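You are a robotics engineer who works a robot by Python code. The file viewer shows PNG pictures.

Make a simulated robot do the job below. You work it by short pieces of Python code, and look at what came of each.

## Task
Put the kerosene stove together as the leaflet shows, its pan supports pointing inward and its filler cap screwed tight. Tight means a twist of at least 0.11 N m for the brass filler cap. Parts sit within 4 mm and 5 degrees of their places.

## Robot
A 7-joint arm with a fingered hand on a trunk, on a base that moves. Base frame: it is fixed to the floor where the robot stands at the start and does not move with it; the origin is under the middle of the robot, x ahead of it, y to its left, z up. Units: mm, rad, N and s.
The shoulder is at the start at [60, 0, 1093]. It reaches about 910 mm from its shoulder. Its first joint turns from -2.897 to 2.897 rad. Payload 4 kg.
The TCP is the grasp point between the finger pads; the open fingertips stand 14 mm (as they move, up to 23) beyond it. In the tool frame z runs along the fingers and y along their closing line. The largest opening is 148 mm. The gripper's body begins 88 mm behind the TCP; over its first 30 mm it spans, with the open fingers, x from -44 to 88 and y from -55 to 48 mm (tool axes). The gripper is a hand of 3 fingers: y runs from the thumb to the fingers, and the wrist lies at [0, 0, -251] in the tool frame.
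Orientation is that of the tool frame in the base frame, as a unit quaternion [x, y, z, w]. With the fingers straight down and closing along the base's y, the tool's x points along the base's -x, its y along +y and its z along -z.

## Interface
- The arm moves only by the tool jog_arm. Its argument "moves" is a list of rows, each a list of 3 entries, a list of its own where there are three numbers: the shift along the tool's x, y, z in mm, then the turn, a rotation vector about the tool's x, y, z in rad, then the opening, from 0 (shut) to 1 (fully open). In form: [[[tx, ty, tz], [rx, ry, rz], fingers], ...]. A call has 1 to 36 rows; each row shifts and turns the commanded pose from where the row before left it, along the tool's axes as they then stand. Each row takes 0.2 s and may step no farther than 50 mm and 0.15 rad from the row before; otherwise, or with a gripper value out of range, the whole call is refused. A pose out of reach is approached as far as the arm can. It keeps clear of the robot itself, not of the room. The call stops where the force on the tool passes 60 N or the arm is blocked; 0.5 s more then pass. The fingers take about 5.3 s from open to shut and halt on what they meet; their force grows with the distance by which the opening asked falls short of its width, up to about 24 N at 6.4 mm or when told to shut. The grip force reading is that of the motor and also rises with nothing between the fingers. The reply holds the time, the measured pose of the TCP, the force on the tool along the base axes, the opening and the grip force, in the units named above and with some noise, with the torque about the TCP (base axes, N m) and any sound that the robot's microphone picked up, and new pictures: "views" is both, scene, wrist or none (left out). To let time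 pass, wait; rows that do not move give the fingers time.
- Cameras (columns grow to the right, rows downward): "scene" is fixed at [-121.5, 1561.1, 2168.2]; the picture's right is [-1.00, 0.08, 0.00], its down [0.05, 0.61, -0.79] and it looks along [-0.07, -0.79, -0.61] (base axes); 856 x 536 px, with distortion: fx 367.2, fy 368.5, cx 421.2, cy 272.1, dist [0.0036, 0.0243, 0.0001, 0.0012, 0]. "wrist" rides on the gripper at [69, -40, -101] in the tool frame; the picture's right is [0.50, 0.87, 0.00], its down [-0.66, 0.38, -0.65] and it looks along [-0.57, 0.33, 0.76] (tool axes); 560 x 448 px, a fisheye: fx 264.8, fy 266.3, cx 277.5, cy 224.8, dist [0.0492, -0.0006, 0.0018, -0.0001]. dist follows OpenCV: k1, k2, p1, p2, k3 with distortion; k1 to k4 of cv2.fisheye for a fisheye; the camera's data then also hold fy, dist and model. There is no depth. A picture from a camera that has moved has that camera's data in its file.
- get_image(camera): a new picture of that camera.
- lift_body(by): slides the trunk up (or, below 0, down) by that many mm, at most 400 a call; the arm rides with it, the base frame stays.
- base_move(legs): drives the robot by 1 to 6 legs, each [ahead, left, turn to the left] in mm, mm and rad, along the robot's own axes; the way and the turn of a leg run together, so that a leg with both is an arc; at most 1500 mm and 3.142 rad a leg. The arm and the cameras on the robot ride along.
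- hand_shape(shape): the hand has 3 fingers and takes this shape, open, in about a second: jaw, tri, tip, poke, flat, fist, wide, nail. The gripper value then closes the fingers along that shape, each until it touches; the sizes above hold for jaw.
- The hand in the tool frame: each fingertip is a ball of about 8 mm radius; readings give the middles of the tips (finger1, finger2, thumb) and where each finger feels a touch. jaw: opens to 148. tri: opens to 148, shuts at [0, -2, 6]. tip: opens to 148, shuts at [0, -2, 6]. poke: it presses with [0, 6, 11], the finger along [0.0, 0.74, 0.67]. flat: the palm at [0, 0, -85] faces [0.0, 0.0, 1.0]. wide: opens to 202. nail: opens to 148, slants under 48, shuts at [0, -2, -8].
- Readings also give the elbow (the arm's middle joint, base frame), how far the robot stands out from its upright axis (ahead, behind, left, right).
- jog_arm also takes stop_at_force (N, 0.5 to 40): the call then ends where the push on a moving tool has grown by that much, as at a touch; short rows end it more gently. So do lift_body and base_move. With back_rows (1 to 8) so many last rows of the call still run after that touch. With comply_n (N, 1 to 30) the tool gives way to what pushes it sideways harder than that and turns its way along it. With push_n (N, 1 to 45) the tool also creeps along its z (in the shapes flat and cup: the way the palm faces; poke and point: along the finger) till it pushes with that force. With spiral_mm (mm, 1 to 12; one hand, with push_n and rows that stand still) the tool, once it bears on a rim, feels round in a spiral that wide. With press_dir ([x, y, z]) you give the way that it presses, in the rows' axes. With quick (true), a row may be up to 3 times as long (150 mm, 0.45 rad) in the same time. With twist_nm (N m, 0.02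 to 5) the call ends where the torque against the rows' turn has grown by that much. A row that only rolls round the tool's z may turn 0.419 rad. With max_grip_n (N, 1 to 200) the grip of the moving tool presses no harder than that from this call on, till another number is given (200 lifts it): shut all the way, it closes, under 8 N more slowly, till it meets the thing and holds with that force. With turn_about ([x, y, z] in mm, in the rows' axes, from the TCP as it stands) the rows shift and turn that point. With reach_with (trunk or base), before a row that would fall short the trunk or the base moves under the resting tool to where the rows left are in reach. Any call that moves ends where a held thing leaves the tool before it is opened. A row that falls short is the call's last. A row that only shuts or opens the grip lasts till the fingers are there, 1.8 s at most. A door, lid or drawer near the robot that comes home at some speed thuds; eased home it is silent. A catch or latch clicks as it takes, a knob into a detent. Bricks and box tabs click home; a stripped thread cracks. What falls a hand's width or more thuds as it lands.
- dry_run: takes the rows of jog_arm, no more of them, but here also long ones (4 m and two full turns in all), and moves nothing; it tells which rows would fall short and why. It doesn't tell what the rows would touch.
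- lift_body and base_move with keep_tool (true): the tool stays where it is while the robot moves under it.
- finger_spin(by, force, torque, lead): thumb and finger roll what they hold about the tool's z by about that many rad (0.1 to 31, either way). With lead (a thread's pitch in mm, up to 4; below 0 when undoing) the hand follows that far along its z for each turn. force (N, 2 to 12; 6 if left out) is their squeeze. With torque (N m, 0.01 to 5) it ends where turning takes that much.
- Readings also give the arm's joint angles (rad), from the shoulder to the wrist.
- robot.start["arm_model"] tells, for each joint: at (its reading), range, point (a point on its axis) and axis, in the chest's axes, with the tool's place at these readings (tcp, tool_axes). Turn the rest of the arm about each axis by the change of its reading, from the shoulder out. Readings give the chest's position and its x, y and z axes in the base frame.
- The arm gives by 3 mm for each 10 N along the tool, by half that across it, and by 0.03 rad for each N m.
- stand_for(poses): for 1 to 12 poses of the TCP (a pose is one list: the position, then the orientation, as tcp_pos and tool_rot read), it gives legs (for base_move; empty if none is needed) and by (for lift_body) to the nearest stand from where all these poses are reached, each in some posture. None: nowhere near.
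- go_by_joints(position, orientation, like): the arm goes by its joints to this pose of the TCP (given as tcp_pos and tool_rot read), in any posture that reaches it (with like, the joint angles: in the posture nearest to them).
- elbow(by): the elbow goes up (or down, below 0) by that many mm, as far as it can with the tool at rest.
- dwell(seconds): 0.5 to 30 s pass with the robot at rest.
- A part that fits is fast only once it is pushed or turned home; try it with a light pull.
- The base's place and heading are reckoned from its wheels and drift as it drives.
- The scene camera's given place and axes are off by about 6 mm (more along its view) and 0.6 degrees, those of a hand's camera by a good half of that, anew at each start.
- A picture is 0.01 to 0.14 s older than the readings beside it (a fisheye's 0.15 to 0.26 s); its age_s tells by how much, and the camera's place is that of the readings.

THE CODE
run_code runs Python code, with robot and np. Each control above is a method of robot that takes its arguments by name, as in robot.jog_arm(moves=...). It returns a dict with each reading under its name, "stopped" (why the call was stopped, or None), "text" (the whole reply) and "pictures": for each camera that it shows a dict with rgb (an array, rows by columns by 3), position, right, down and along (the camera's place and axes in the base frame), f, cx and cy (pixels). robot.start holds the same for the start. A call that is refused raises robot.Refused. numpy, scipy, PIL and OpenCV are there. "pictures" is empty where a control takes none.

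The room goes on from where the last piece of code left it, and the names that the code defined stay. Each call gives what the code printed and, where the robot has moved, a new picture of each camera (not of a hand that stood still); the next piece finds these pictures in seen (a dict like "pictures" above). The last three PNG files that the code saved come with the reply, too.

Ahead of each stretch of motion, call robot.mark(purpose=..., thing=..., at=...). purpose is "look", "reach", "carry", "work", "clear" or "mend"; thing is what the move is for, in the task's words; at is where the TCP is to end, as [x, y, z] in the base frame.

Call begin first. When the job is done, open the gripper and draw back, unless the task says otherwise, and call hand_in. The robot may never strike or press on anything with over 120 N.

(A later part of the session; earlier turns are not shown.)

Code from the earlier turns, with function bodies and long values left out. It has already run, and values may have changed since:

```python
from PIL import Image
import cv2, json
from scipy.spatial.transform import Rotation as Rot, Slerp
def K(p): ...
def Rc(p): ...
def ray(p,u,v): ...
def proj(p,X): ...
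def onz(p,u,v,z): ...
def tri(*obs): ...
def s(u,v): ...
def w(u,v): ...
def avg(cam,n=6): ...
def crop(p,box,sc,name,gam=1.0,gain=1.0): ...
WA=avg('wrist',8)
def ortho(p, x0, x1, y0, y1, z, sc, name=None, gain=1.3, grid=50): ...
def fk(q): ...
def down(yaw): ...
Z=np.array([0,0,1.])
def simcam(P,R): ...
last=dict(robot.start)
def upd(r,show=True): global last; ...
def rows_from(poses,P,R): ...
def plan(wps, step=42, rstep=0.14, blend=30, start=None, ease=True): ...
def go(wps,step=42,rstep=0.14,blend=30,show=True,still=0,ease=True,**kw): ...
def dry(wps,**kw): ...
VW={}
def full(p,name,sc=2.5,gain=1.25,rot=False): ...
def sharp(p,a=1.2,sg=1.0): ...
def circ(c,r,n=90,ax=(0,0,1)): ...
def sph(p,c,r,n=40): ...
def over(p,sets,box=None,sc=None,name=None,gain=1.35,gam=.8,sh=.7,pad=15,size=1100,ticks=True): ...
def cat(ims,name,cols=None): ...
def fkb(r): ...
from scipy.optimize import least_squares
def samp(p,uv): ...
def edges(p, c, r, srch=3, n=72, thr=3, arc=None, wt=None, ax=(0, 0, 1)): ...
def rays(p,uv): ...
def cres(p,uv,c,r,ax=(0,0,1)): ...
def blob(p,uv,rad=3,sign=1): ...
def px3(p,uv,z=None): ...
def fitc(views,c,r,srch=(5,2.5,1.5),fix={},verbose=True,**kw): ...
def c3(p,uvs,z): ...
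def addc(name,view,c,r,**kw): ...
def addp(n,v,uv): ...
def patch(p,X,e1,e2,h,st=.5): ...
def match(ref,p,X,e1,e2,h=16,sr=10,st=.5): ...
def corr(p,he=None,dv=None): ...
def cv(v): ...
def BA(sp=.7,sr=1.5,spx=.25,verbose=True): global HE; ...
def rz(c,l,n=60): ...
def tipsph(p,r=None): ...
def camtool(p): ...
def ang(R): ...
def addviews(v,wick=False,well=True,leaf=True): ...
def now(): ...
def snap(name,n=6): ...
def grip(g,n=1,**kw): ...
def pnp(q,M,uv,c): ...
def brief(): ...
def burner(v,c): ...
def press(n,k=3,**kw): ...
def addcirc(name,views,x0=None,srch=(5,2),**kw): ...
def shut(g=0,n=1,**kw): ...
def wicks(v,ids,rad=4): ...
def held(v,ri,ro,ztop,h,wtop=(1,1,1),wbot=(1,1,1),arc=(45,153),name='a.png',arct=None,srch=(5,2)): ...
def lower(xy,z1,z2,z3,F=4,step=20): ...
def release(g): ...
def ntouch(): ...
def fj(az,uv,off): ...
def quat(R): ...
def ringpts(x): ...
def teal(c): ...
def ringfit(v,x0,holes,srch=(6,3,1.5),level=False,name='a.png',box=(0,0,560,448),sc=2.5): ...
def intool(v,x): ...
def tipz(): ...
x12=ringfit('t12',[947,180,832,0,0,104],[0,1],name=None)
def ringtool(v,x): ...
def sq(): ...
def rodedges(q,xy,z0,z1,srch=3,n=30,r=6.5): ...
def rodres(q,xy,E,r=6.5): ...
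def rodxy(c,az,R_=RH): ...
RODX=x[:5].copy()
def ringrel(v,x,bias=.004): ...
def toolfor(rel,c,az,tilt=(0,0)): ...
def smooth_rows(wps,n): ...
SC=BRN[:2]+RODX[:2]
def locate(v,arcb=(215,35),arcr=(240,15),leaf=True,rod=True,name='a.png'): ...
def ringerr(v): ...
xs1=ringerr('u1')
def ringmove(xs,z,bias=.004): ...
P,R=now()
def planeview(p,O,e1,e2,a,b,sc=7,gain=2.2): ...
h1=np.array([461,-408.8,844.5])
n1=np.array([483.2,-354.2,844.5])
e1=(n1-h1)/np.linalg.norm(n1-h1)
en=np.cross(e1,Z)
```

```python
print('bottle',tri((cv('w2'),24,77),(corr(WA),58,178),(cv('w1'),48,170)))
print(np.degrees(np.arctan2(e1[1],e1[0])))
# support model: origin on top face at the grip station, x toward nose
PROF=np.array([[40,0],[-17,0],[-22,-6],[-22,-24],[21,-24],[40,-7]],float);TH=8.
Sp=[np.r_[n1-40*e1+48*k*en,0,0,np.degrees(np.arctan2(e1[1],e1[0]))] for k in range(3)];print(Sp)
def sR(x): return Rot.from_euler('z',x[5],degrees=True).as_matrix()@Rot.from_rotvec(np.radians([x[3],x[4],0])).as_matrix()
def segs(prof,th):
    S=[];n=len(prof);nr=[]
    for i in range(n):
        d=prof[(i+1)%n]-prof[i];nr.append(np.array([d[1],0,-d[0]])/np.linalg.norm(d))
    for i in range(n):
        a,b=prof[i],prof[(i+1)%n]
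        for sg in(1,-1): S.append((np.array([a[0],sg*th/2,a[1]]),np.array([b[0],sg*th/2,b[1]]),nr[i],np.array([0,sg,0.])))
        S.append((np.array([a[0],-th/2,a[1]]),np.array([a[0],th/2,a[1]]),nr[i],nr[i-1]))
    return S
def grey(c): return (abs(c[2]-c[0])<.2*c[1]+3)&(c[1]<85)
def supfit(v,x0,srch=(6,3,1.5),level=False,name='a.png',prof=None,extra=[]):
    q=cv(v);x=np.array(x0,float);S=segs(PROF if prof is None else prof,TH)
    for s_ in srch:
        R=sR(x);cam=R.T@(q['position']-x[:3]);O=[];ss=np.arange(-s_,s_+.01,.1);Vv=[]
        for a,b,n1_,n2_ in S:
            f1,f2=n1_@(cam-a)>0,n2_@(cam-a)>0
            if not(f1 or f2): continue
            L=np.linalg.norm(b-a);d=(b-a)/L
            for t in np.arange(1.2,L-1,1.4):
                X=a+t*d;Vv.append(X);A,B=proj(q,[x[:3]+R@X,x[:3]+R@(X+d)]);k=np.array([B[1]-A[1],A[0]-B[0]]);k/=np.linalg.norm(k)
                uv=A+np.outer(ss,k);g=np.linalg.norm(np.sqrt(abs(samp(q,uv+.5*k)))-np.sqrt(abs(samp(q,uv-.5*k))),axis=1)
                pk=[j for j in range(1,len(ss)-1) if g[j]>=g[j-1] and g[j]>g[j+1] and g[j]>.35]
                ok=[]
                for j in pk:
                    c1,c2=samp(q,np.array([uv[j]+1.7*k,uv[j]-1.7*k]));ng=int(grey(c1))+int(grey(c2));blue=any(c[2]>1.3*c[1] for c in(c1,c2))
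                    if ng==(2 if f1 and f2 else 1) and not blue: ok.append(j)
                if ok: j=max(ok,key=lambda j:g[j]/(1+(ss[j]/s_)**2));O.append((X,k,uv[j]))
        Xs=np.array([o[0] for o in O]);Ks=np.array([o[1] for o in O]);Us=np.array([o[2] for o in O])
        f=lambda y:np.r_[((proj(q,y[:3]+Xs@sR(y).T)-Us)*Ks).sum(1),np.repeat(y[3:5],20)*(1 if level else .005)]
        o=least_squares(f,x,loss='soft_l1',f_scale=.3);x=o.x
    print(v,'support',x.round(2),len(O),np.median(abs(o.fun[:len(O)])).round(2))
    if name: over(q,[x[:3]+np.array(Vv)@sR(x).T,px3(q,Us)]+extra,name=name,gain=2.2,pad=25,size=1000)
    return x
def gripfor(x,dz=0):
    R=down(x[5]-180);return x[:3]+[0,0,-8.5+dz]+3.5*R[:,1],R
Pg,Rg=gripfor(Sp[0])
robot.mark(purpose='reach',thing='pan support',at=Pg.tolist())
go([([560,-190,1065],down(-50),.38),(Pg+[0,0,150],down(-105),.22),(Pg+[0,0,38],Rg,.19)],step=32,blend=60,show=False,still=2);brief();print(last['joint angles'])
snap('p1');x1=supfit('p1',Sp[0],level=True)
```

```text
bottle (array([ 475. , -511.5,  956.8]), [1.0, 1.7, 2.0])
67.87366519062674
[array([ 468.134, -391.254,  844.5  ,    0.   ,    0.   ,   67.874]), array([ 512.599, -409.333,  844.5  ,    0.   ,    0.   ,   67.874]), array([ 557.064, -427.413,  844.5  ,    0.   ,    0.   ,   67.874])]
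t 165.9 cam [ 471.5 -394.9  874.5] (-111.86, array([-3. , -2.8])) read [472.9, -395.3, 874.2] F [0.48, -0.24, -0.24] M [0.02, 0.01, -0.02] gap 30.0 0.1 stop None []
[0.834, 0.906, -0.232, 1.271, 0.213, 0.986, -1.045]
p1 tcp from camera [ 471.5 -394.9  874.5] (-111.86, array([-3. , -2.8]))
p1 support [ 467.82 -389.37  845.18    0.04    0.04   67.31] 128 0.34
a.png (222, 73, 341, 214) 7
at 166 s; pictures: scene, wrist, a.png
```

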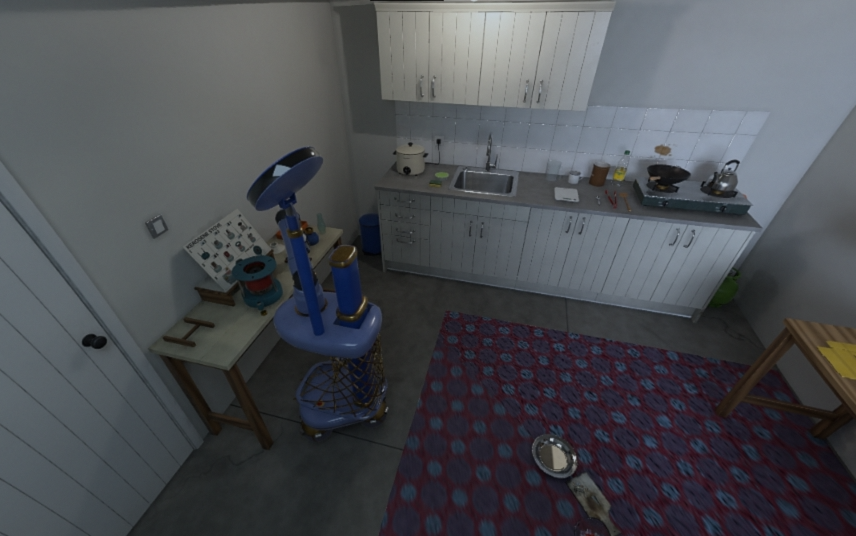

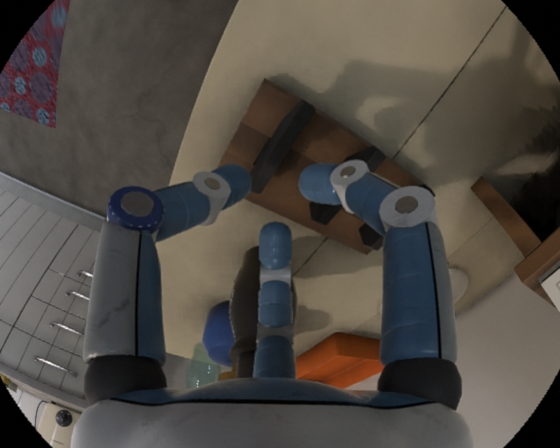

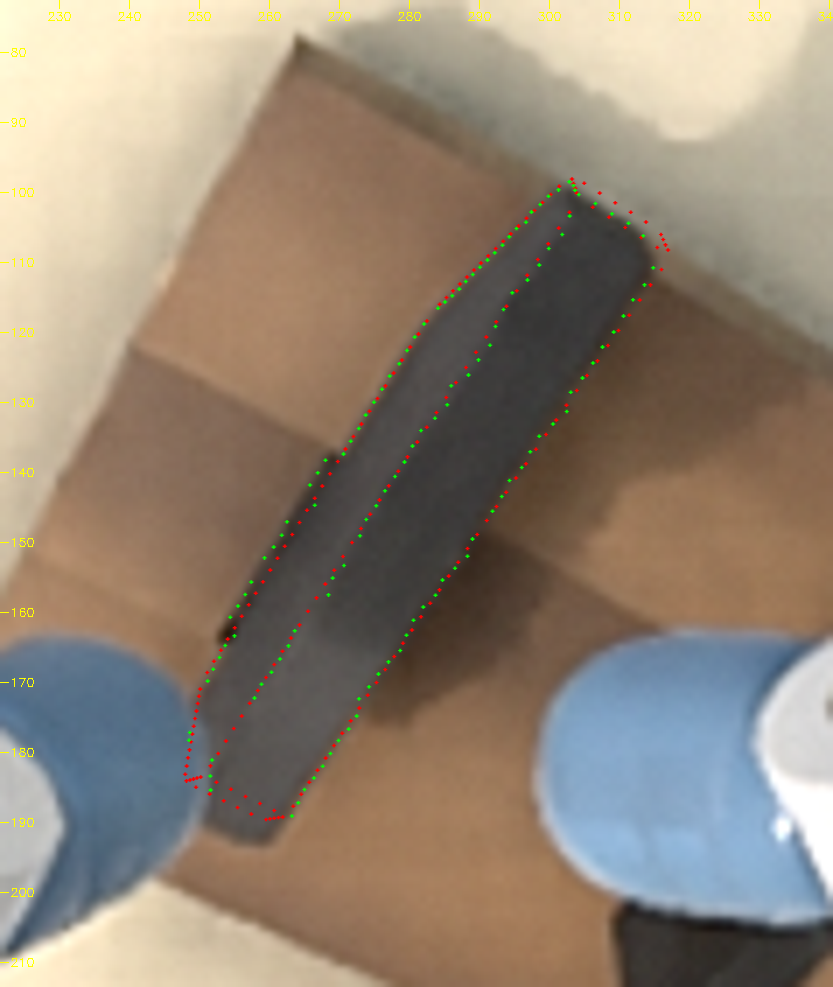

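```python
q=cv('p1');R=sR(x1)
for nm,uv,z in[('nose',(309,103.5),0),('heel',(256,192.3),0),('slot a',(269,137),-24),('slot b',(252.5,164.5),-24),('bend',(282.5,118),-24)]:
    print(nm,R.T@(px3(q,np.array([uv]),x1[2]+z)[0]-x1[:3]))
PROF=np.array([[40,0],[-18.5,0],[-22,-5],[-22,-24],[21.5,-24],[40,-7]],float)
x1=supfit('p1',x1-np.r_[.8*e1,0,0,0],srch=(2,1.5),level=True)
x2=supfit('d2',Sp[2],srch=(3,2,1.5),level=True,name='b.png')
# slot size in the ring
q=cv('t12');ax,H,Rt=ringpts(x12);a=np.radians(x12[5]+60);er=Rt@np.array([np.cos(a),np.sin(a),0]);et=np.cross(ax,er)
Image.fromarray(planeview(q,x12[:3],er,et,(68,112),(-14,14),16,1.5)).save('c.png')
```

```text
nose [40.16   1.207  0.029]
heel [-21.001  -1.741  -0.015]
slot a [  4.991   4.886 -24.   ]
slot b [-17.605   4.631 -24.017]
bend [ 20.003   4.117 -23.988]
p1 support [ 467.7  -391.02  843.27    0.06    0.02   67.65] 126 0.23
a.png (222, 74, 340, 216) 7
d2 support [ 557.14 -422.94  845.03    0.02   -0.01   67.7 ] 148 0.13
b.png (272, 292, 386, 386) 8
at 166 s; pictures: a.png, b.png, c.png
```

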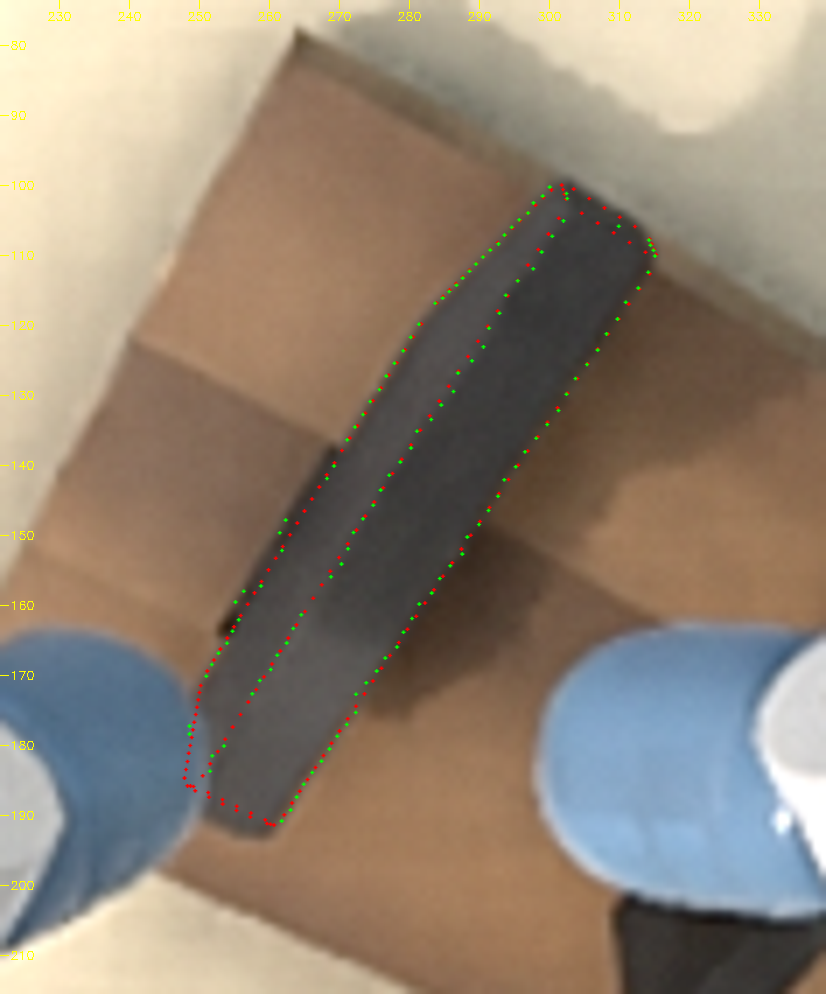

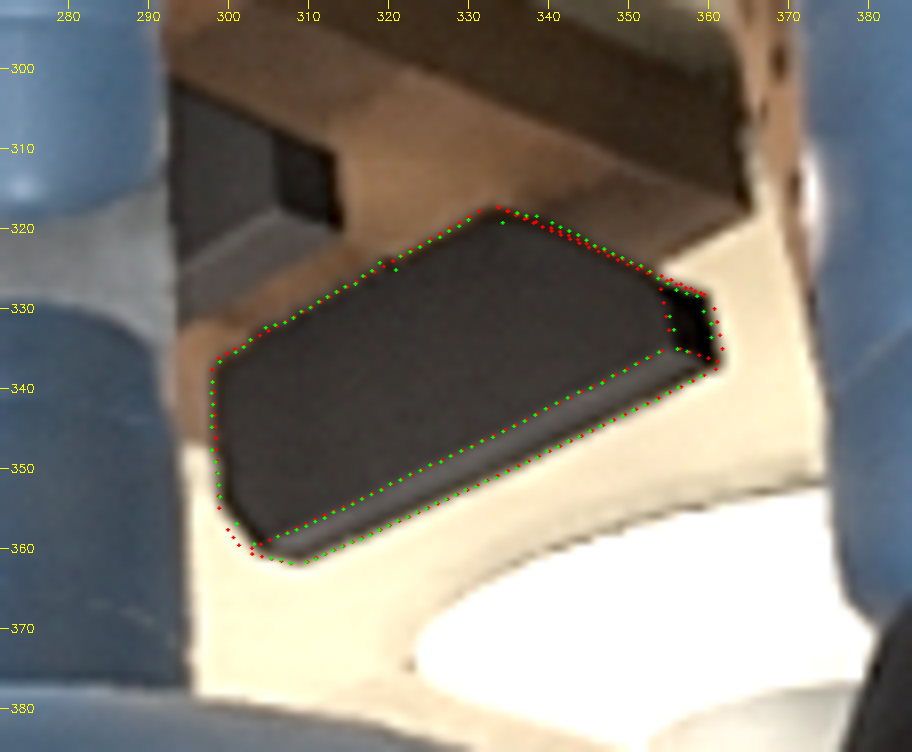

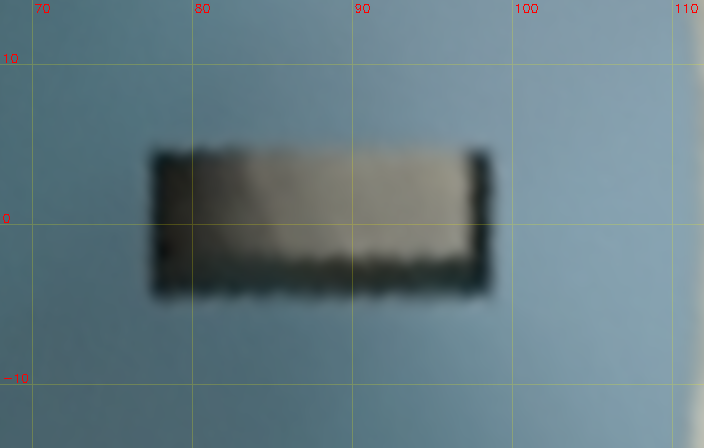

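```python
q=cv('p1');R=sR(x1);O=np.r_[467.6,-390.0,845.2]
cat([planeview(q,O,R[:,0],R[:,1],(-28,46),(-10,10),16,2.4),planeview(q,O-[0,0,24],R[:,0],R[:,1],(-28,46),(-10,10),16,2.4)],'b.png',1)
TH=7.4;PROF=np.array([[40,0],[-18.5,0],[-22,-5],[-22,-24],[21,-24],[40,-7]],float)
x1=supfit('p1',np.r_[O,0,0,67.6],srch=(2.5,1.5),level=True)
for v in('d1','d2','g1'): supfit(v,x1,srch=(3,2,1.5),level=True,name=None)
x2=supfit('d2',x2,srch=(2,1.5),level=True,name=None)
```

```text
p1 support [ 467.05 -387.98  850.78   -0.02    0.03   67.63] 127 0.25
a.png (221, 72, 341, 218) 6
d1 support [ 466.19 -386.27  846.96   -0.02   -0.01   67.32] 120 0.18
d2 support [ 466.1  -408.45  836.01    0.06    0.05   67.19] 79 0.27
g1 support [ 467.81 -387.22  846.1     0.03   -0.02   67.51] 138 0.23
d2 support [ 556.04 -420.9   846.01   -0.03   -0.04   67.95] 144 0.17
at 166 s; pictures: b.png, a.png
```

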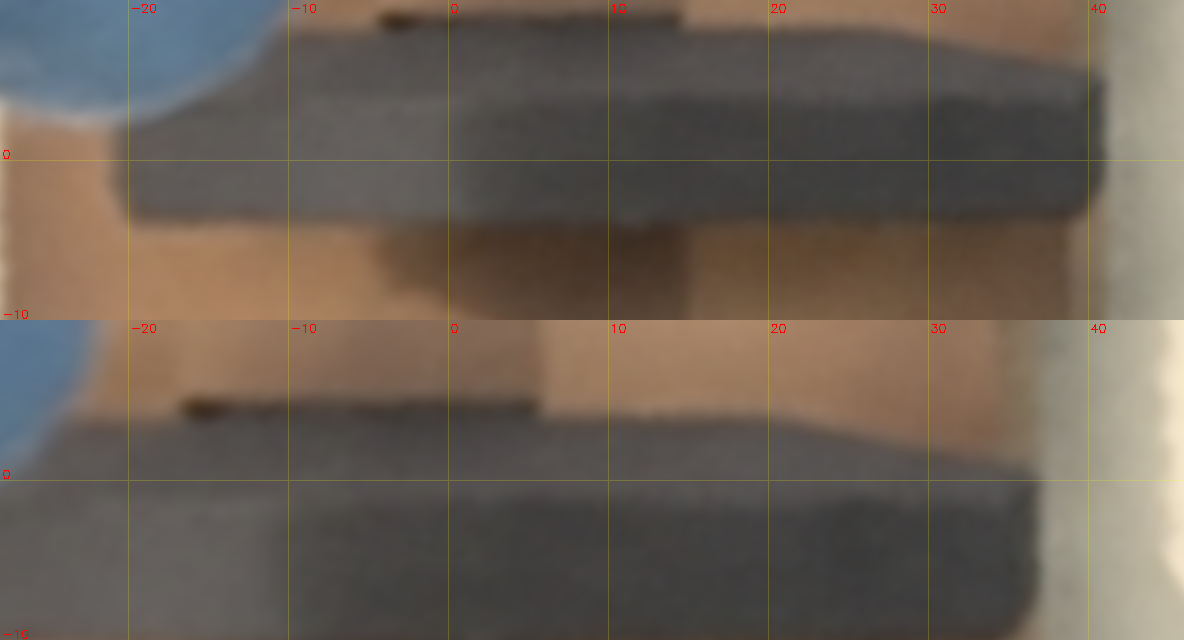

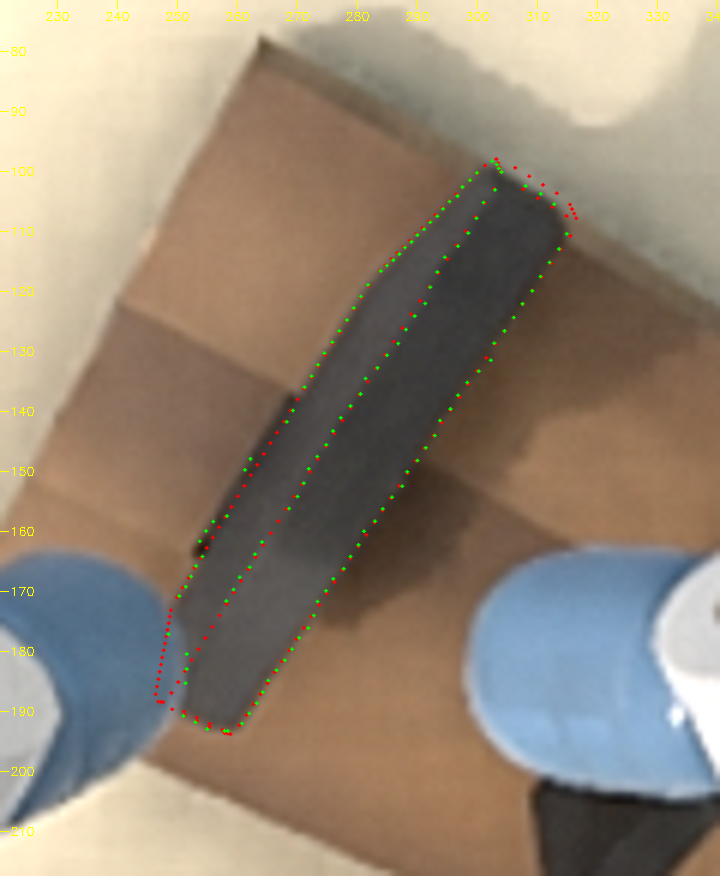

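```python
TH=7.8;PROF=np.array([[39.5,0],[-20.7,0],[-23.5,-5],[-23.5,-24],[21.3,-24],[39.5,-7]],float)
x1=supfit('p1',np.r_[O,0,0,67.7],srch=(2,1.5),level=True,name=None)
x1=np.r_[O,0,0,67.7]
Pg,Rg=gripfor(x1)
go([(Pg,Rg,.15)],step=11,show=False);brief()
shut(0,1,max_grip_n=9);snap('p2');xg2=supfit('p2',x1,srch=(8,4,2,1.5))
def suprel(v,x):
    p=VW[v];c,Rr=p['R'].T@(x[:3]-p['P']),p['R'].T@sR(x);print('in tool',c.round(2),np.degrees(Rot.from_matrix(np.diag([1,-1,-1.])@Rr).as_rotvec()).round(2));return c,Rr
suprel('p2',xg2);
```

```text
p1 support [ 467.63 -389.97  845.38    0.03    0.01   67.74] 133 0.21
t 167.6 cam [ 470.4 -391.   837.5] (-112.51, array([ 6.7, -4. ])) read [472.8, -391.7, 837.4] F [0.8, 0.5, -0.2] M [-0.03, 0.0, -0.02] gap 22.8 0.1 stop None []
t 169.3 cam [ 471.7 -391.   836.7] (-112.47, array([7.2, 6. ])) read [471.6, -390.2, 836.8] F [-0.04, 0.15, 0.14] M [0.01, -0.03, -0.02] gap 9.2 9.0 stop None []
[[6.6, 4.5, 5.5], [-6.6, 5.0, 3.6], [-0.1, -14.9, 6.6]] [[3.4, 0.8, 5.4], None, [-0.3, -9.5, 4.7]]
p2 tcp from camera [ 471.7 -391.   836.7] (-112.47, array([7.2, 6. ]))
p2 support [ 465.78 -389.62  844.21   -4.07    3.67   67.86] 116 0.24
a.png (211, 103, 342, 267) 6
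in tool [-0.95 -5.92 -7.52] [-3.83  4.14  0.36]
at 169 s; pictures: scene, wrist, a.png
```

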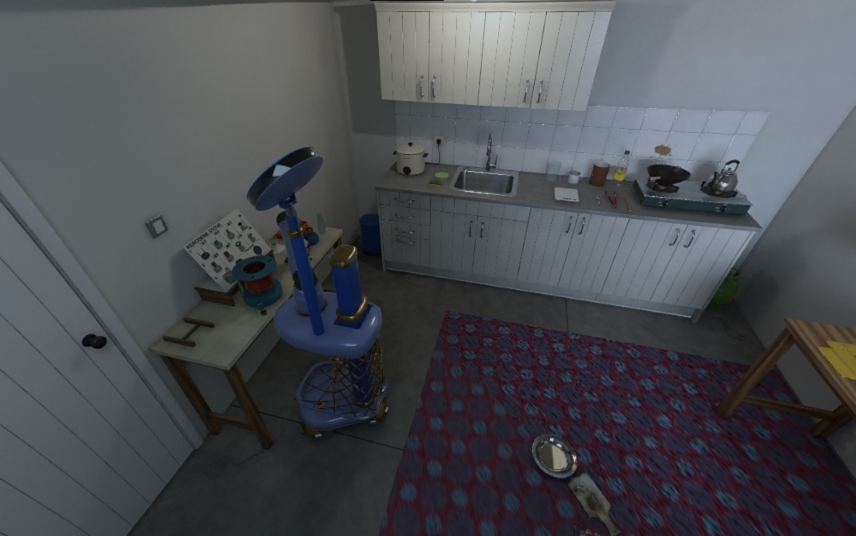

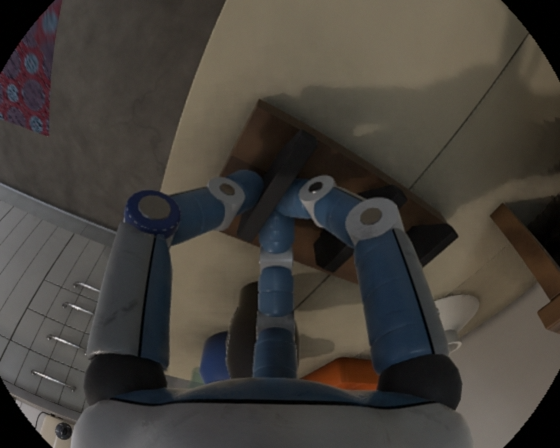

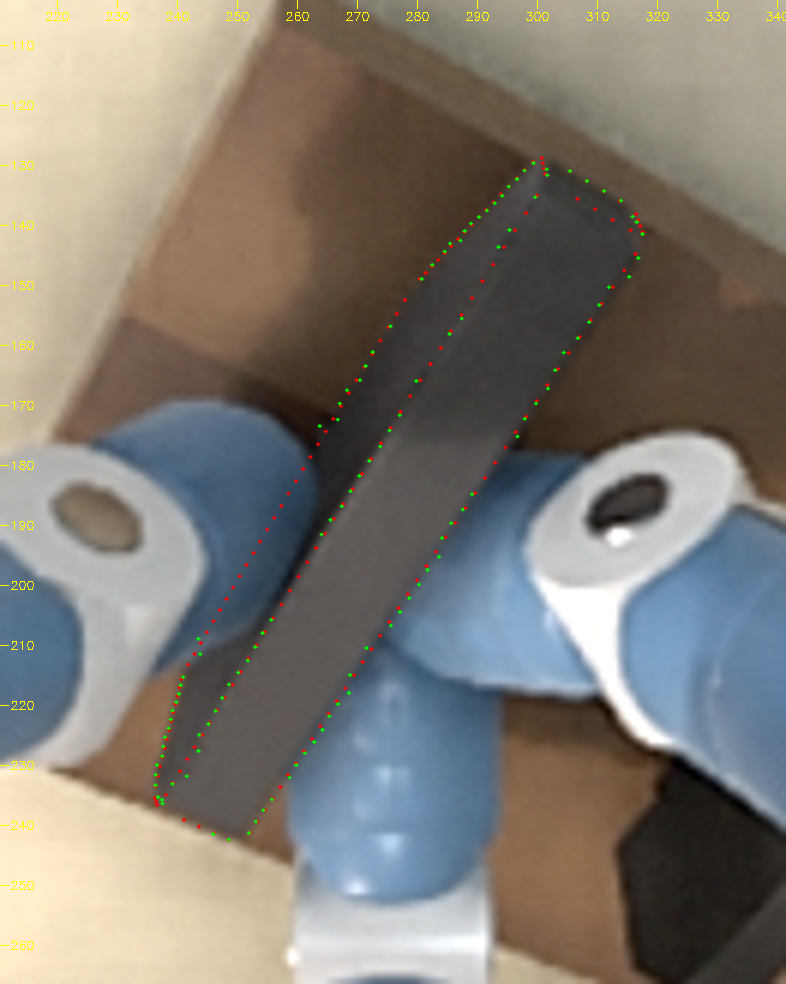

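```python
RC_=np.array([644.2,-82.5,1007.])
def slotpose(azd,dz,c=None):
    c=RC_ if c is None else c;a=np.radians(azd);return np.r_[c+82.55*np.array([np.cos(a),np.sin(a),0])+[0,0,24+dz],0,0,azd+180]
def toolsup(rel,x):
    R=sR(x)@rel[1].T;return x[:3]-R@rel[0],R
rel0=(np.array([0,-5.5,-8.5]),np.diag([1,-1,-1.]))
Pt,Rt_=toolsup(rel0,slotpose(340.5,32))
robot.mark(purpose='carry',thing='pan support',at=(Pt-[0,0,32]).tolist())
P,R=now()
go([(P+[0,0,25],None,0)],step=8,show=False,max_grip_n=12);brief();print(last['fingertips'],last.get('touch'))
if last['finger_gap']>4 and last['force'][2]>-1.6:
    go([(np.r_[P[:2]+[15,30],1075],None,0),(Pt+[0,0,22],Rt_,0),(Pt,Rt_,0)],step=32,blend=50,show=False,still=2);brief();print(last['fingertips'],last.get('touch'))
    p=snap('p3');xg3=supfit('p3',np.r_[p['P']+p['R']@rel0[0],0,0,160.5],srch=(8,4,2,1.5));suprel('p3',xg3)
    over(p,[],(190,80,360,270),6,'b.png',gain=2.2)
```

```text
t 170.6 cam [ 471.3 -391.9  861.5] (-112.51, array([5.2, 5.1])) read [471.0, -389.9, 863.1] F [-0.8, -0.1, -1.2] M [-0.02, -0.01, 0.01] gap 9.3 11.6 stop None []
[[6.6, 4.5, 5.5], [-6.6, 5.0, 3.6], [-0.1, -14.9, 6.6]] [[2.9, 0.8, 5.2], None, [-0.6, -9.1, 4.8]]
t 175.3 cam [ 722.7 -103.8 1053.3] (-19.5, array([-3.7, -4.1])) read [722.9, -103.1, 1052.9] F [-0.22, -0.21, -0.81] M [0.01, -0.01, 0.01] gap 9.1 12.0 stop None []
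[[7.5, 3.1, 6.2], [-5.4, 5.1, 4.0], [-0.1, -14.9, 6.6]] [[3.9, -0.3, 4.7], [-2.0, 1.7, 4.3], [0.7, -10.4, 4.1]]
p3 tcp from camera [ 722.7 -103.8 1053.3] (-19.5, array([-3.7, -4.1]))
p3 support [ 720.31 -108.95 1059.8    -2.58    8.07  166.04] 117 0.33
a.png (215, 96, 337, 267) 5
in tool [ 0.57 -5.73 -6.51] [-3.25  8.07  5.52]
b.png (190, 80, 360, 270) 6
at 175 s; pictures: scene, wrist, a.png, b.png
```

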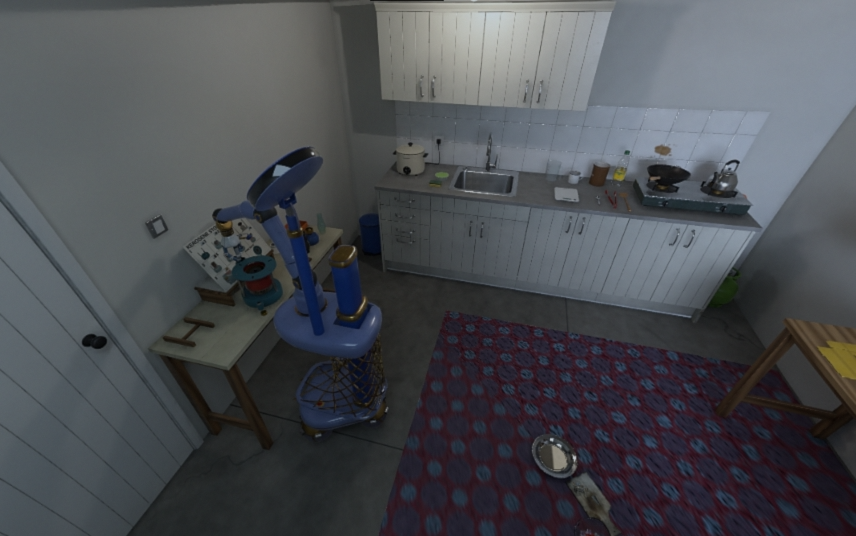

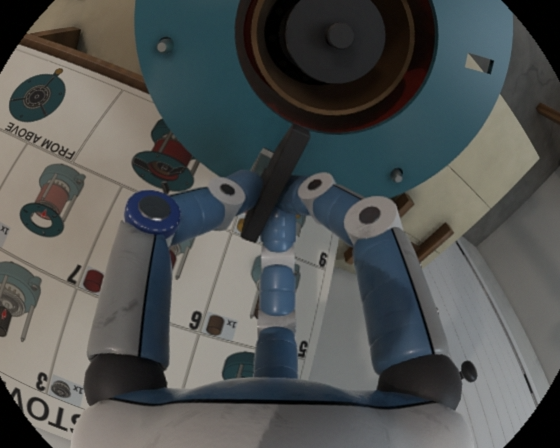

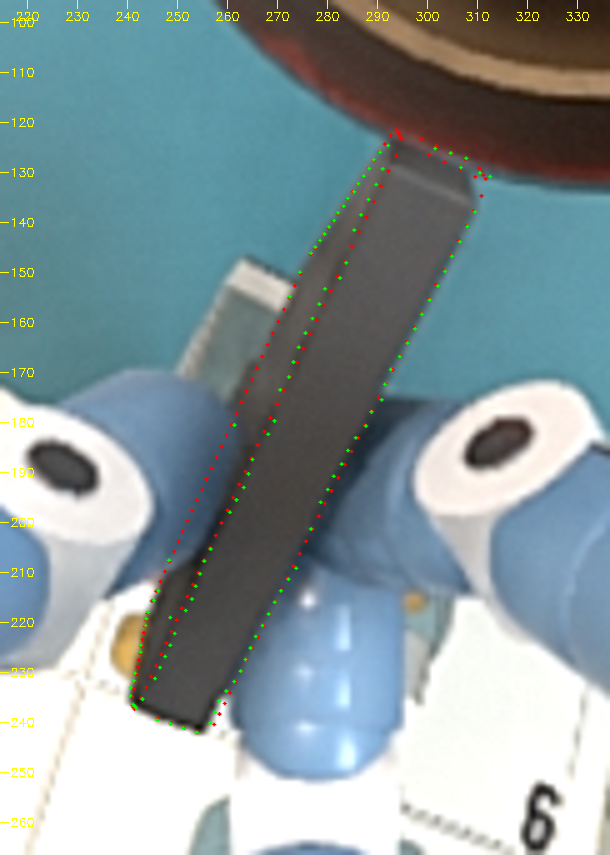

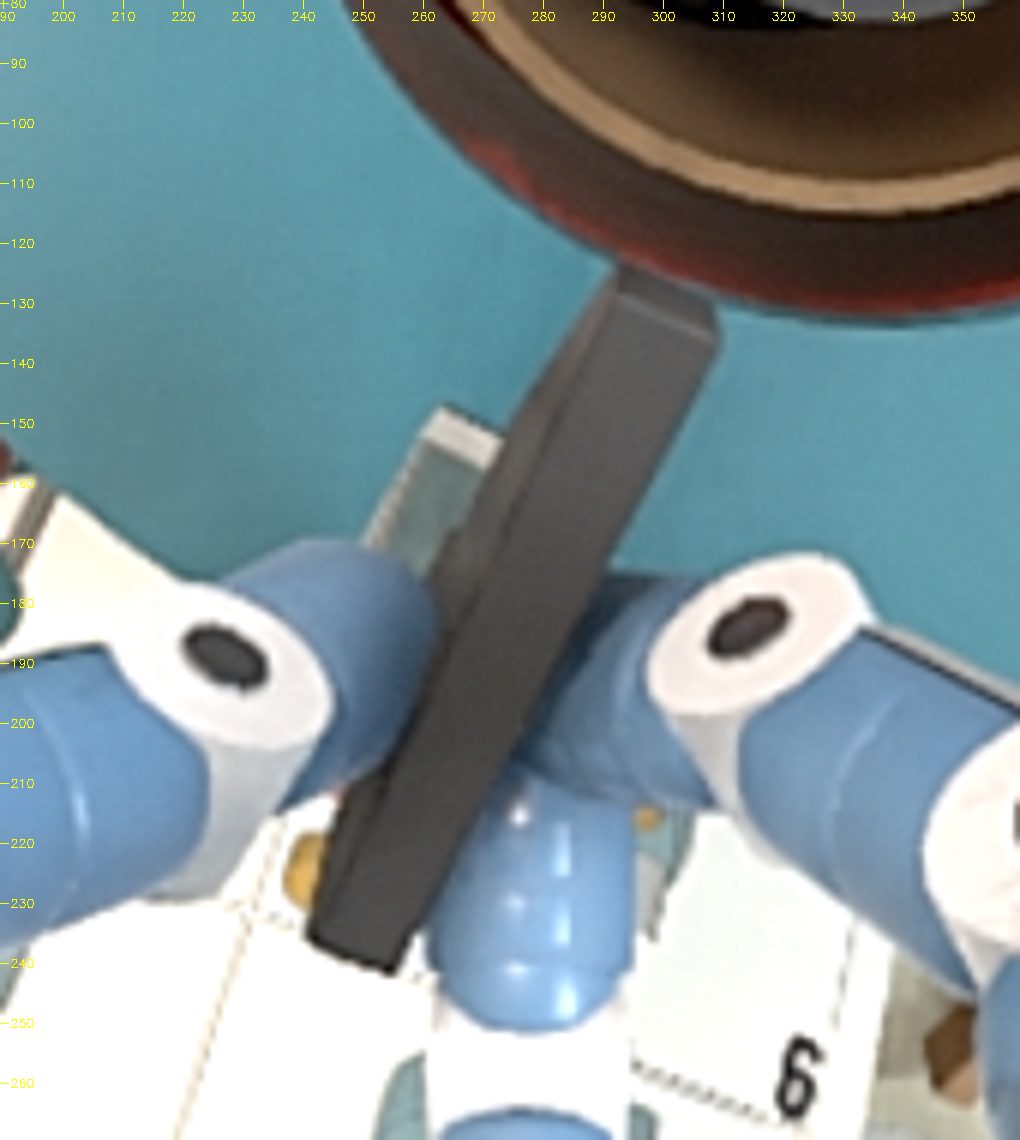

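```python
snap('p3',20)
cat([over(cv(v),[],b,12,gain=g,gam=1.0,sh=1.0) for v,b,g in[('p1',(285,92,323,128),3),('p2',(288,122,326,158),3.5),('p3',(278,114,316,150),2.6),('p1',(238,165,276,201),2.6),('p2',(228,213,266,249),2.6),('p3',(230,213,268,249),1.6)]],'a.png',3)
over(cv('p3'),[],(250,135,295,190),16,'b.png',gain=2.6,gam=1.0,sh=1);
```

```text
p3 tcp from camera [ 722.7 -103.8 1053.3] (-19.5, array([-3.7, -4.1]))
b.png (250, 135, 295, 190) 16
at 175 s; pictures: a.png, b.png
```

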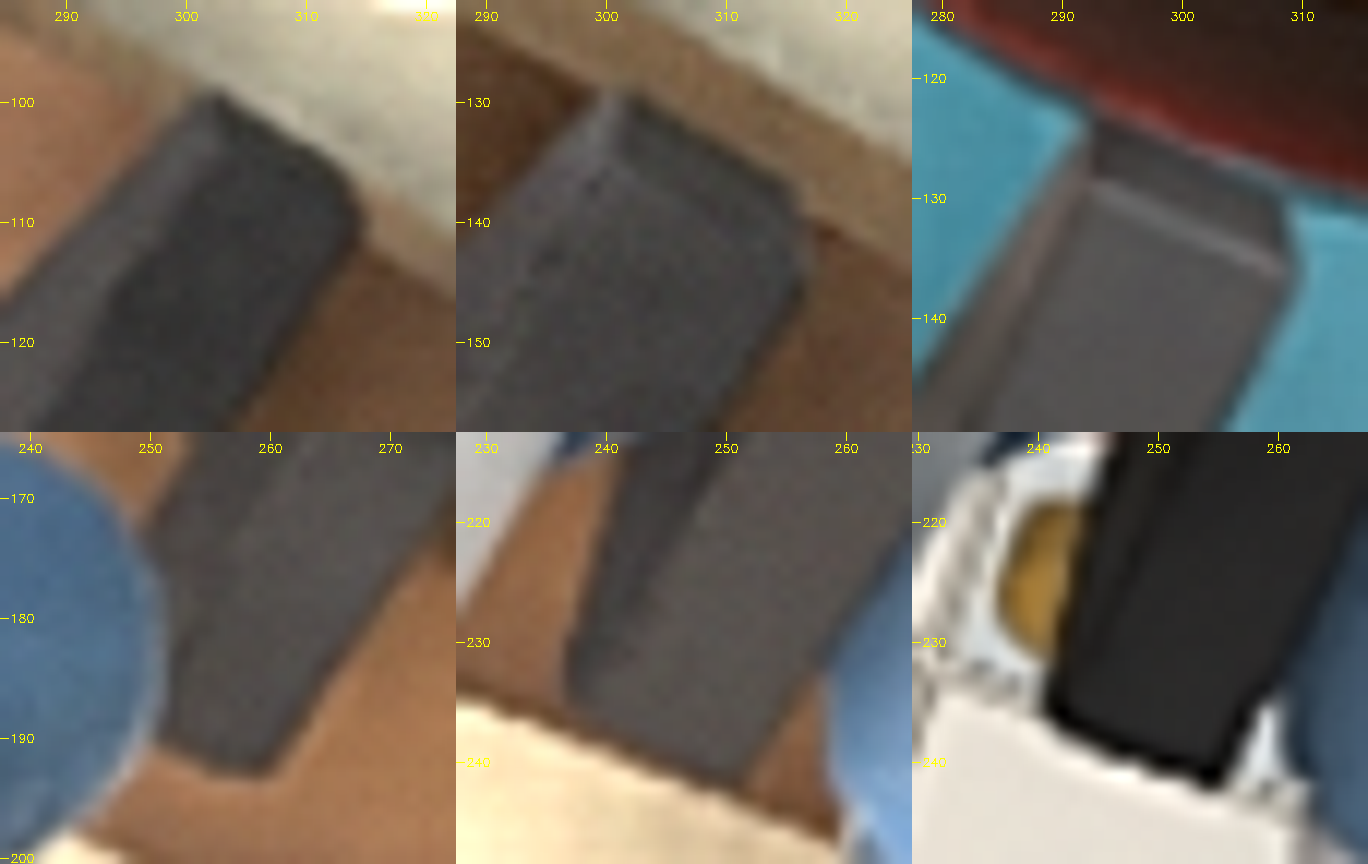

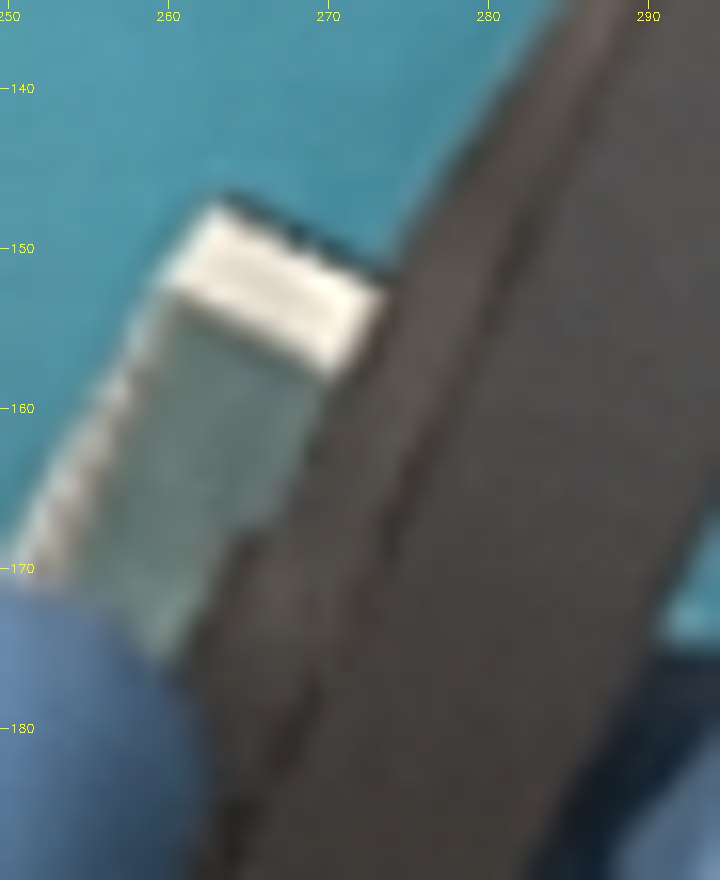

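```python
CP={'p1':dict(ntt=(302.5,104.5),ntf=(315.3,111),nlt=(302.2,98.8),nlf=(313.3,106),hf=(259.3,194),b=(282.5,118)),
'p2':dict(ntt=(300.7,135.7),ntf=(317.3,144.5),nlt=(300.7,128.5),nlf=(315.7,137),hf=(251,242.8),ht=(236.3,236.3),b=(279.5,150)),
'p3':dict(ntt=(292.2,128.7),ntf=(310,136.5),nlt=(292.8,122.5),nlf=(308.5,129.5),hf=(255.3,242.5),ht=(240.3,236),b=(275.5,147))}
def cm(s):
    th,hx,nh,bx,nx=s;return dict(ntt=(39,th/2,0),ntf=(39,-th/2,0),nlt=(nx,th/2,-nh),nlf=(nx,-th/2,-nh),ht=(hx,th/2,0),hf=(hx,-th/2,0),b=(bx,th/2,-24))
def gp(v,x): return sR(x).T@(VW[v]['P']+VW[v]['R']@np.array([0,-5.3,2])-x[:3])
def f(y):
    M=cm(y[:5]);R_=[];X={v:y[5+6*i:11+6*i] for i,v in enumerate(CP)}
    for v,x in X.items():
        for k,uv in CP[v].items(): R_.append((proj(cv(v),x[:3]+sR(x)@np.array(M[k]))[0]-uv)/(1. if k=='b' else .4))
    R_+=[X['p1'][3:5]/.2,[(X['p1'][2]-845.3)/.5,(X['p2'][2]-845.3)/1,X['p2'][4]/1.5,(y[2]-7)/.5],(gp('p3',X['p3'])-gp('p2',X['p2']))/.6]
    return np.concatenate(R_)
o=least_squares(f,np.r_[7.8,-20.7,7,21,39,x1,xg2,xg3]);y=o.x;sd=np.sqrt(np.diag(np.linalg.inv(o.jac.T@o.jac)))
print(y[:5],sd[:5],np.abs(o.fun).max());print(y[5:].reshape(3,6),sd[5:].reshape(3,6))
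for i,v in enumerate(CP): suprel(v,y[5+6*i:11+6*i])
TH=y[0];PROF=np.array([[39,0],[y[1],0],[y[1]-3,-5],[y[1]-3,-24],[y[3],-24],[y[4],-y[2]]]);SH=y[:5].copy()
xg3=y[17:23].copy();xg3b=supfit('p3',xg3,srch=(1.5,1.2))
for x_ in(xg3,xg3b):
    q=cv('p3');o_,d_=ray(q,264.5,167.3);R=sR(x_);ol=R.T@(o_-x_[:3]);dl=R.T@d_
    print('tab corner',[(ol+dl*(z-ol[2])/dl[2]).round(1) for z in(-32,-36,-40)])
q=cv('p1');R=sR(y[5:11]);print([(R.T@(px3(q,np.array([uv]),y[7]-24)[0]-y[5:8])).round(1) for uv in[(269,137),(252.5,164.5)]])
xr3=ringfit('p3',np.r_[RC_,0,0,40.5],[],name='b.png')
ax,H,Rt=ringpts(xr3);a=np.radians(340.5);er=Rt@np.array([np.cos(a),np.sin(a),0])
Image.fromarray(planeview(cv('p3'),xr3[:3],er,np.cross(ax,er),(50,115),(-14,14),16,1.5)).save('c.png')
```

```text
[  7.562 -20.257   7.685  20.8    39.561] [0.107 0.36  0.372 0.418 0.162] 2.061758829555771
[[ 467.664 -389.981  845.387    0.054    0.002   67.703]
 [ 465.473 -389.417  845.126   -3.025    1.128   68.026]
 [ 720.645 -109.832 1061.077   -2.982    2.848  166.555]] [[0.18  0.183 0.48  0.197 0.199 0.27 ]
 [0.139 0.345 0.645 0.907 0.807 0.284]
 [0.364 0.137 0.72  0.879 0.945 0.256]]
in tool [ 3.28 -5.35 29.12] [-0.04 -0.21 -0.44]
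in tool [-0.88 -6.27 -8.44] [-2.78  1.59  0.51]
in tool [-0.04 -6.47 -7.79] [-3.41  2.83  6.05]
p3 support [ 719.95 -109.78 1062.31   -3.49    2.66  166.81] 117 0.33
a.png (215, 97, 335, 266) 5
tab corner [array([  4.8,   3.8, -32. ]), array([  3. ,   3.3, -36. ]), array([  1.2,   2.9, -40. ])]
tab corner [array([  4.6,   4.1, -32. ]), array([  2.8,   3.7, -36. ]), array([  1. ,   3.3, -40. ])]
[array([  5.7,   5. , -24. ]), array([-16.9,   4.9, -24. ])]
p3 ring [ 644.09  -83.39 1006.76   -0.55   11.96   40.5 ] [('o', 58), ('ob', 0), ('i', 0)] med 0.08
b.png (0, 0, 560, 448) 2.5
at 175 s; pictures: a.png, b.png, c.png
```

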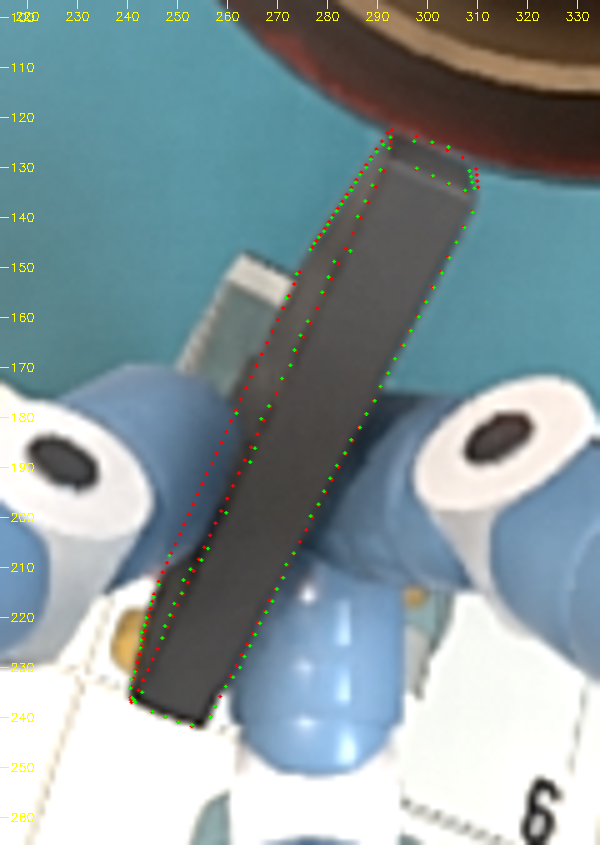

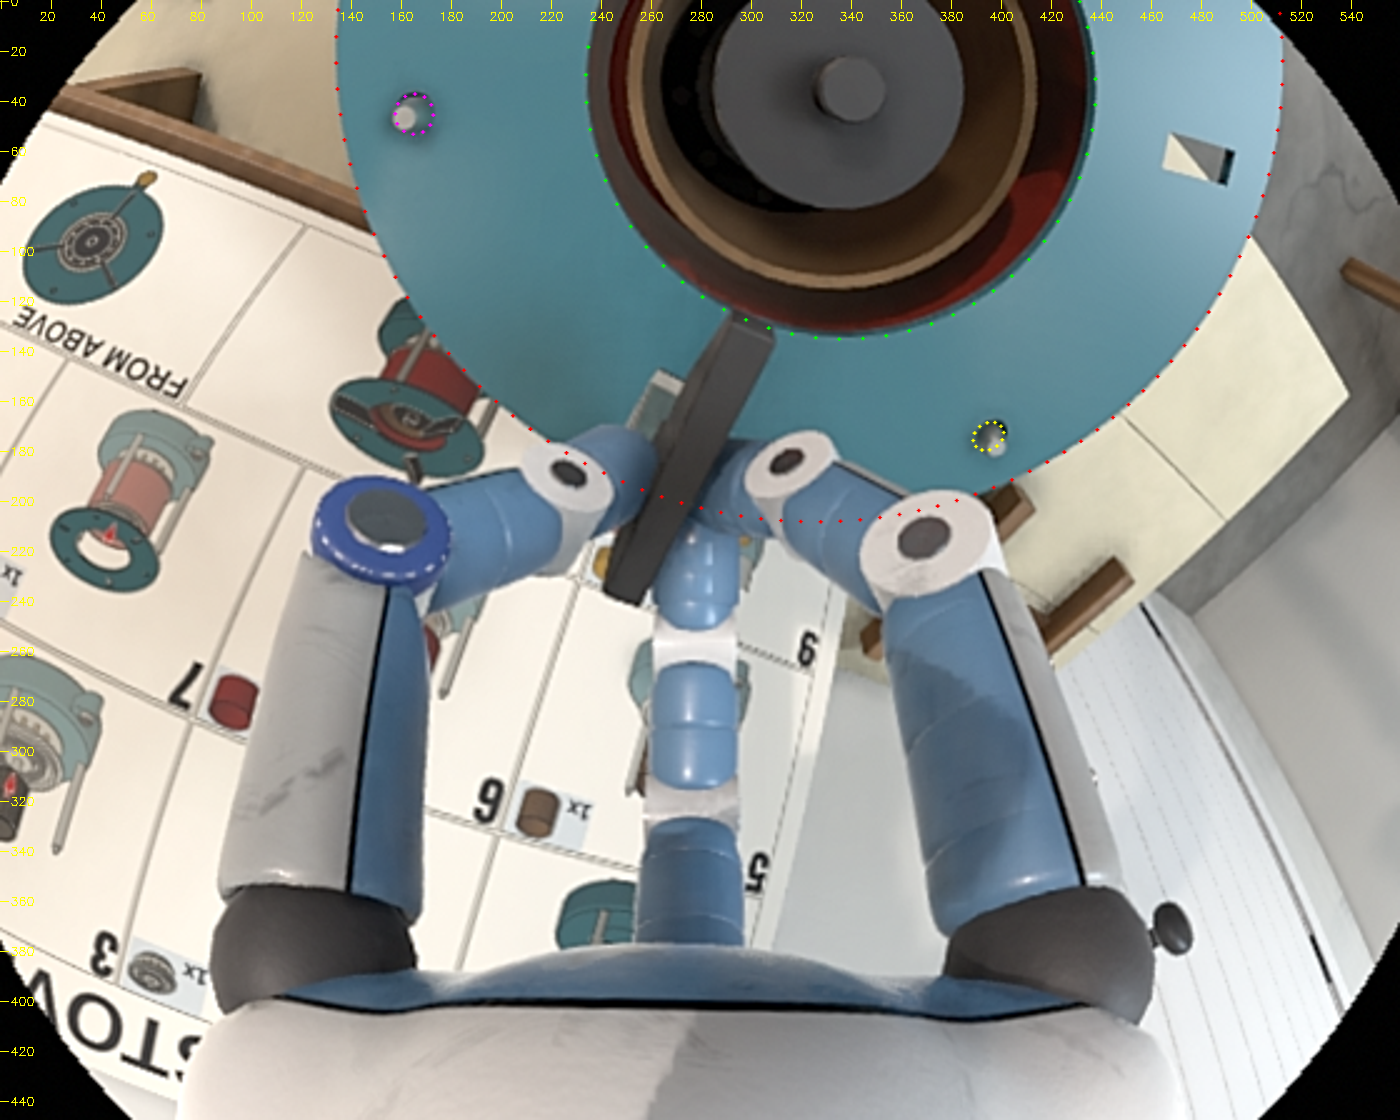

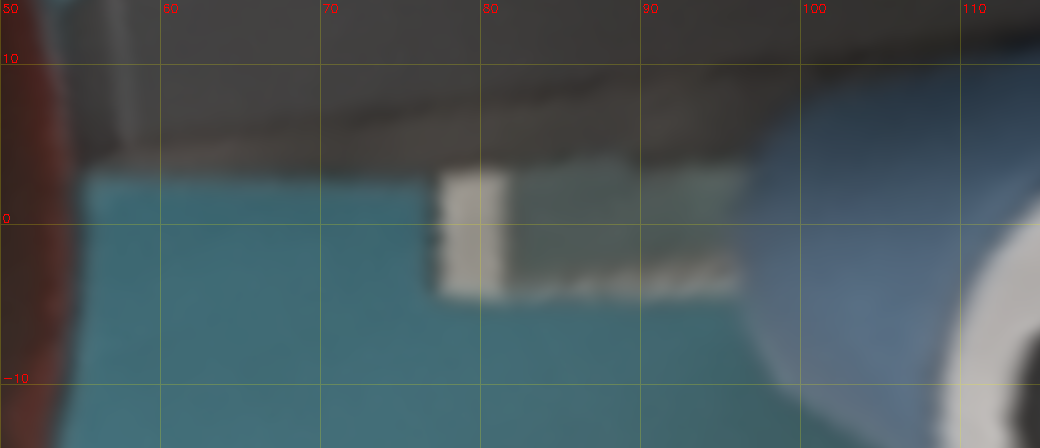

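```python
def slotfrom(xr,azd,dz):
    ax,H,Rt=ringpts(xr);a=np.radians(azd);c=xr[:3]+Rt@(82.5*np.array([np.cos(a),np.sin(a),0]));return np.r_[c+[0,0,24+dz],0,0,azd+180]
xs=(xg3+xg3b)/2;rel=suprel('p3',xs)
go([(*toolsup(rel,slotfrom(xr3,340.4,13.5)),0)],step=6,rstep=.05,show=False,still=2);brief()
def supcheck(v,azd,rel):
    p=snap(v);xp=np.r_[p['P']+p['R']@rel[0],0,0,0];Rr=p['R']@rel[1];xp[5]=np.degrees(np.arctan2(Rr[1,0],Rr[0,0]));xp[3:5]=np.degrees(Rot.from_matrix(Rot.from_euler('z',-xp[5],degrees=True).as_matrix()@Rr).as_rotvec()[:2])
    xr=ringfit(v,np.r_[RC_,0,8,40.5],[],name=None);t=slotfrom(xr,azd,0);Rs=sR(t)
    slot=t[:3]+np.array([[s_,y_,-24] for s_ in np.linspace(-16.2,5.1,12) for y_ in(-4.65,4.65)]+[[5.1,y_,-24] for y_ in np.linspace(-4.65,4.65,7)])@Rs.T
    xf=supfit(v,xp,srch=(2.5,1.3),extra=[slot]);suprel(v,xf)
    for nm,x in(('pred',xp),('fit',xf)): print(nm,'tab in slot frame',(Rs.T@(x[:3]+sR(x)@np.array([-5.55,0,-33])-t[:3])-[-5.55,0,-24]).round(2),'angles',(x[3:]-t[3:]+180)%360-180)
    return xr,xp,xf
xr4,xp,xf=supcheck('p4',340.4,rel)
```

```text
in tool [ 0.3  -6.56 -8.4 ] [-3.66  2.72  6.18]
t 176.8 cam [ 724.1 -104.1 1033.9] (-25.49, array([-67.8, -40.9])) read [725.4, -103.9, 1035.0] F [0.11, 0.21, -0.62] M [0.0, -0.04, 0.01] gap 9.1 11.9 stop None []
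p4 tcp from camera [ 724.1 -104.1 1033.9] (-25.49, array([-67.8, -40.9]))
p4 ring [ 643.65  -82.44 1005.84   -1.38    8.09   40.5 ] [('o', 61), ('ob', 0), ('i', 0)] med 0.09
p4 support [ 722.04 -109.2  1041.78    0.99    1.27  160.12] 117 0.27
a.png (215, 98, 335, 266) 5
in tool [ 0.02 -5.99 -7.52] [-2.74  4.    5.63]
pred tab in slot frame [-0.04 -0.64  4.45] angles [-0.004  0.019  0.207]
fit tab in slot frame [-1.05 -0.49  3.66] angles [ 0.991  1.274 -0.278]
at 177 s; pictures: scene, wrist, a.png
```

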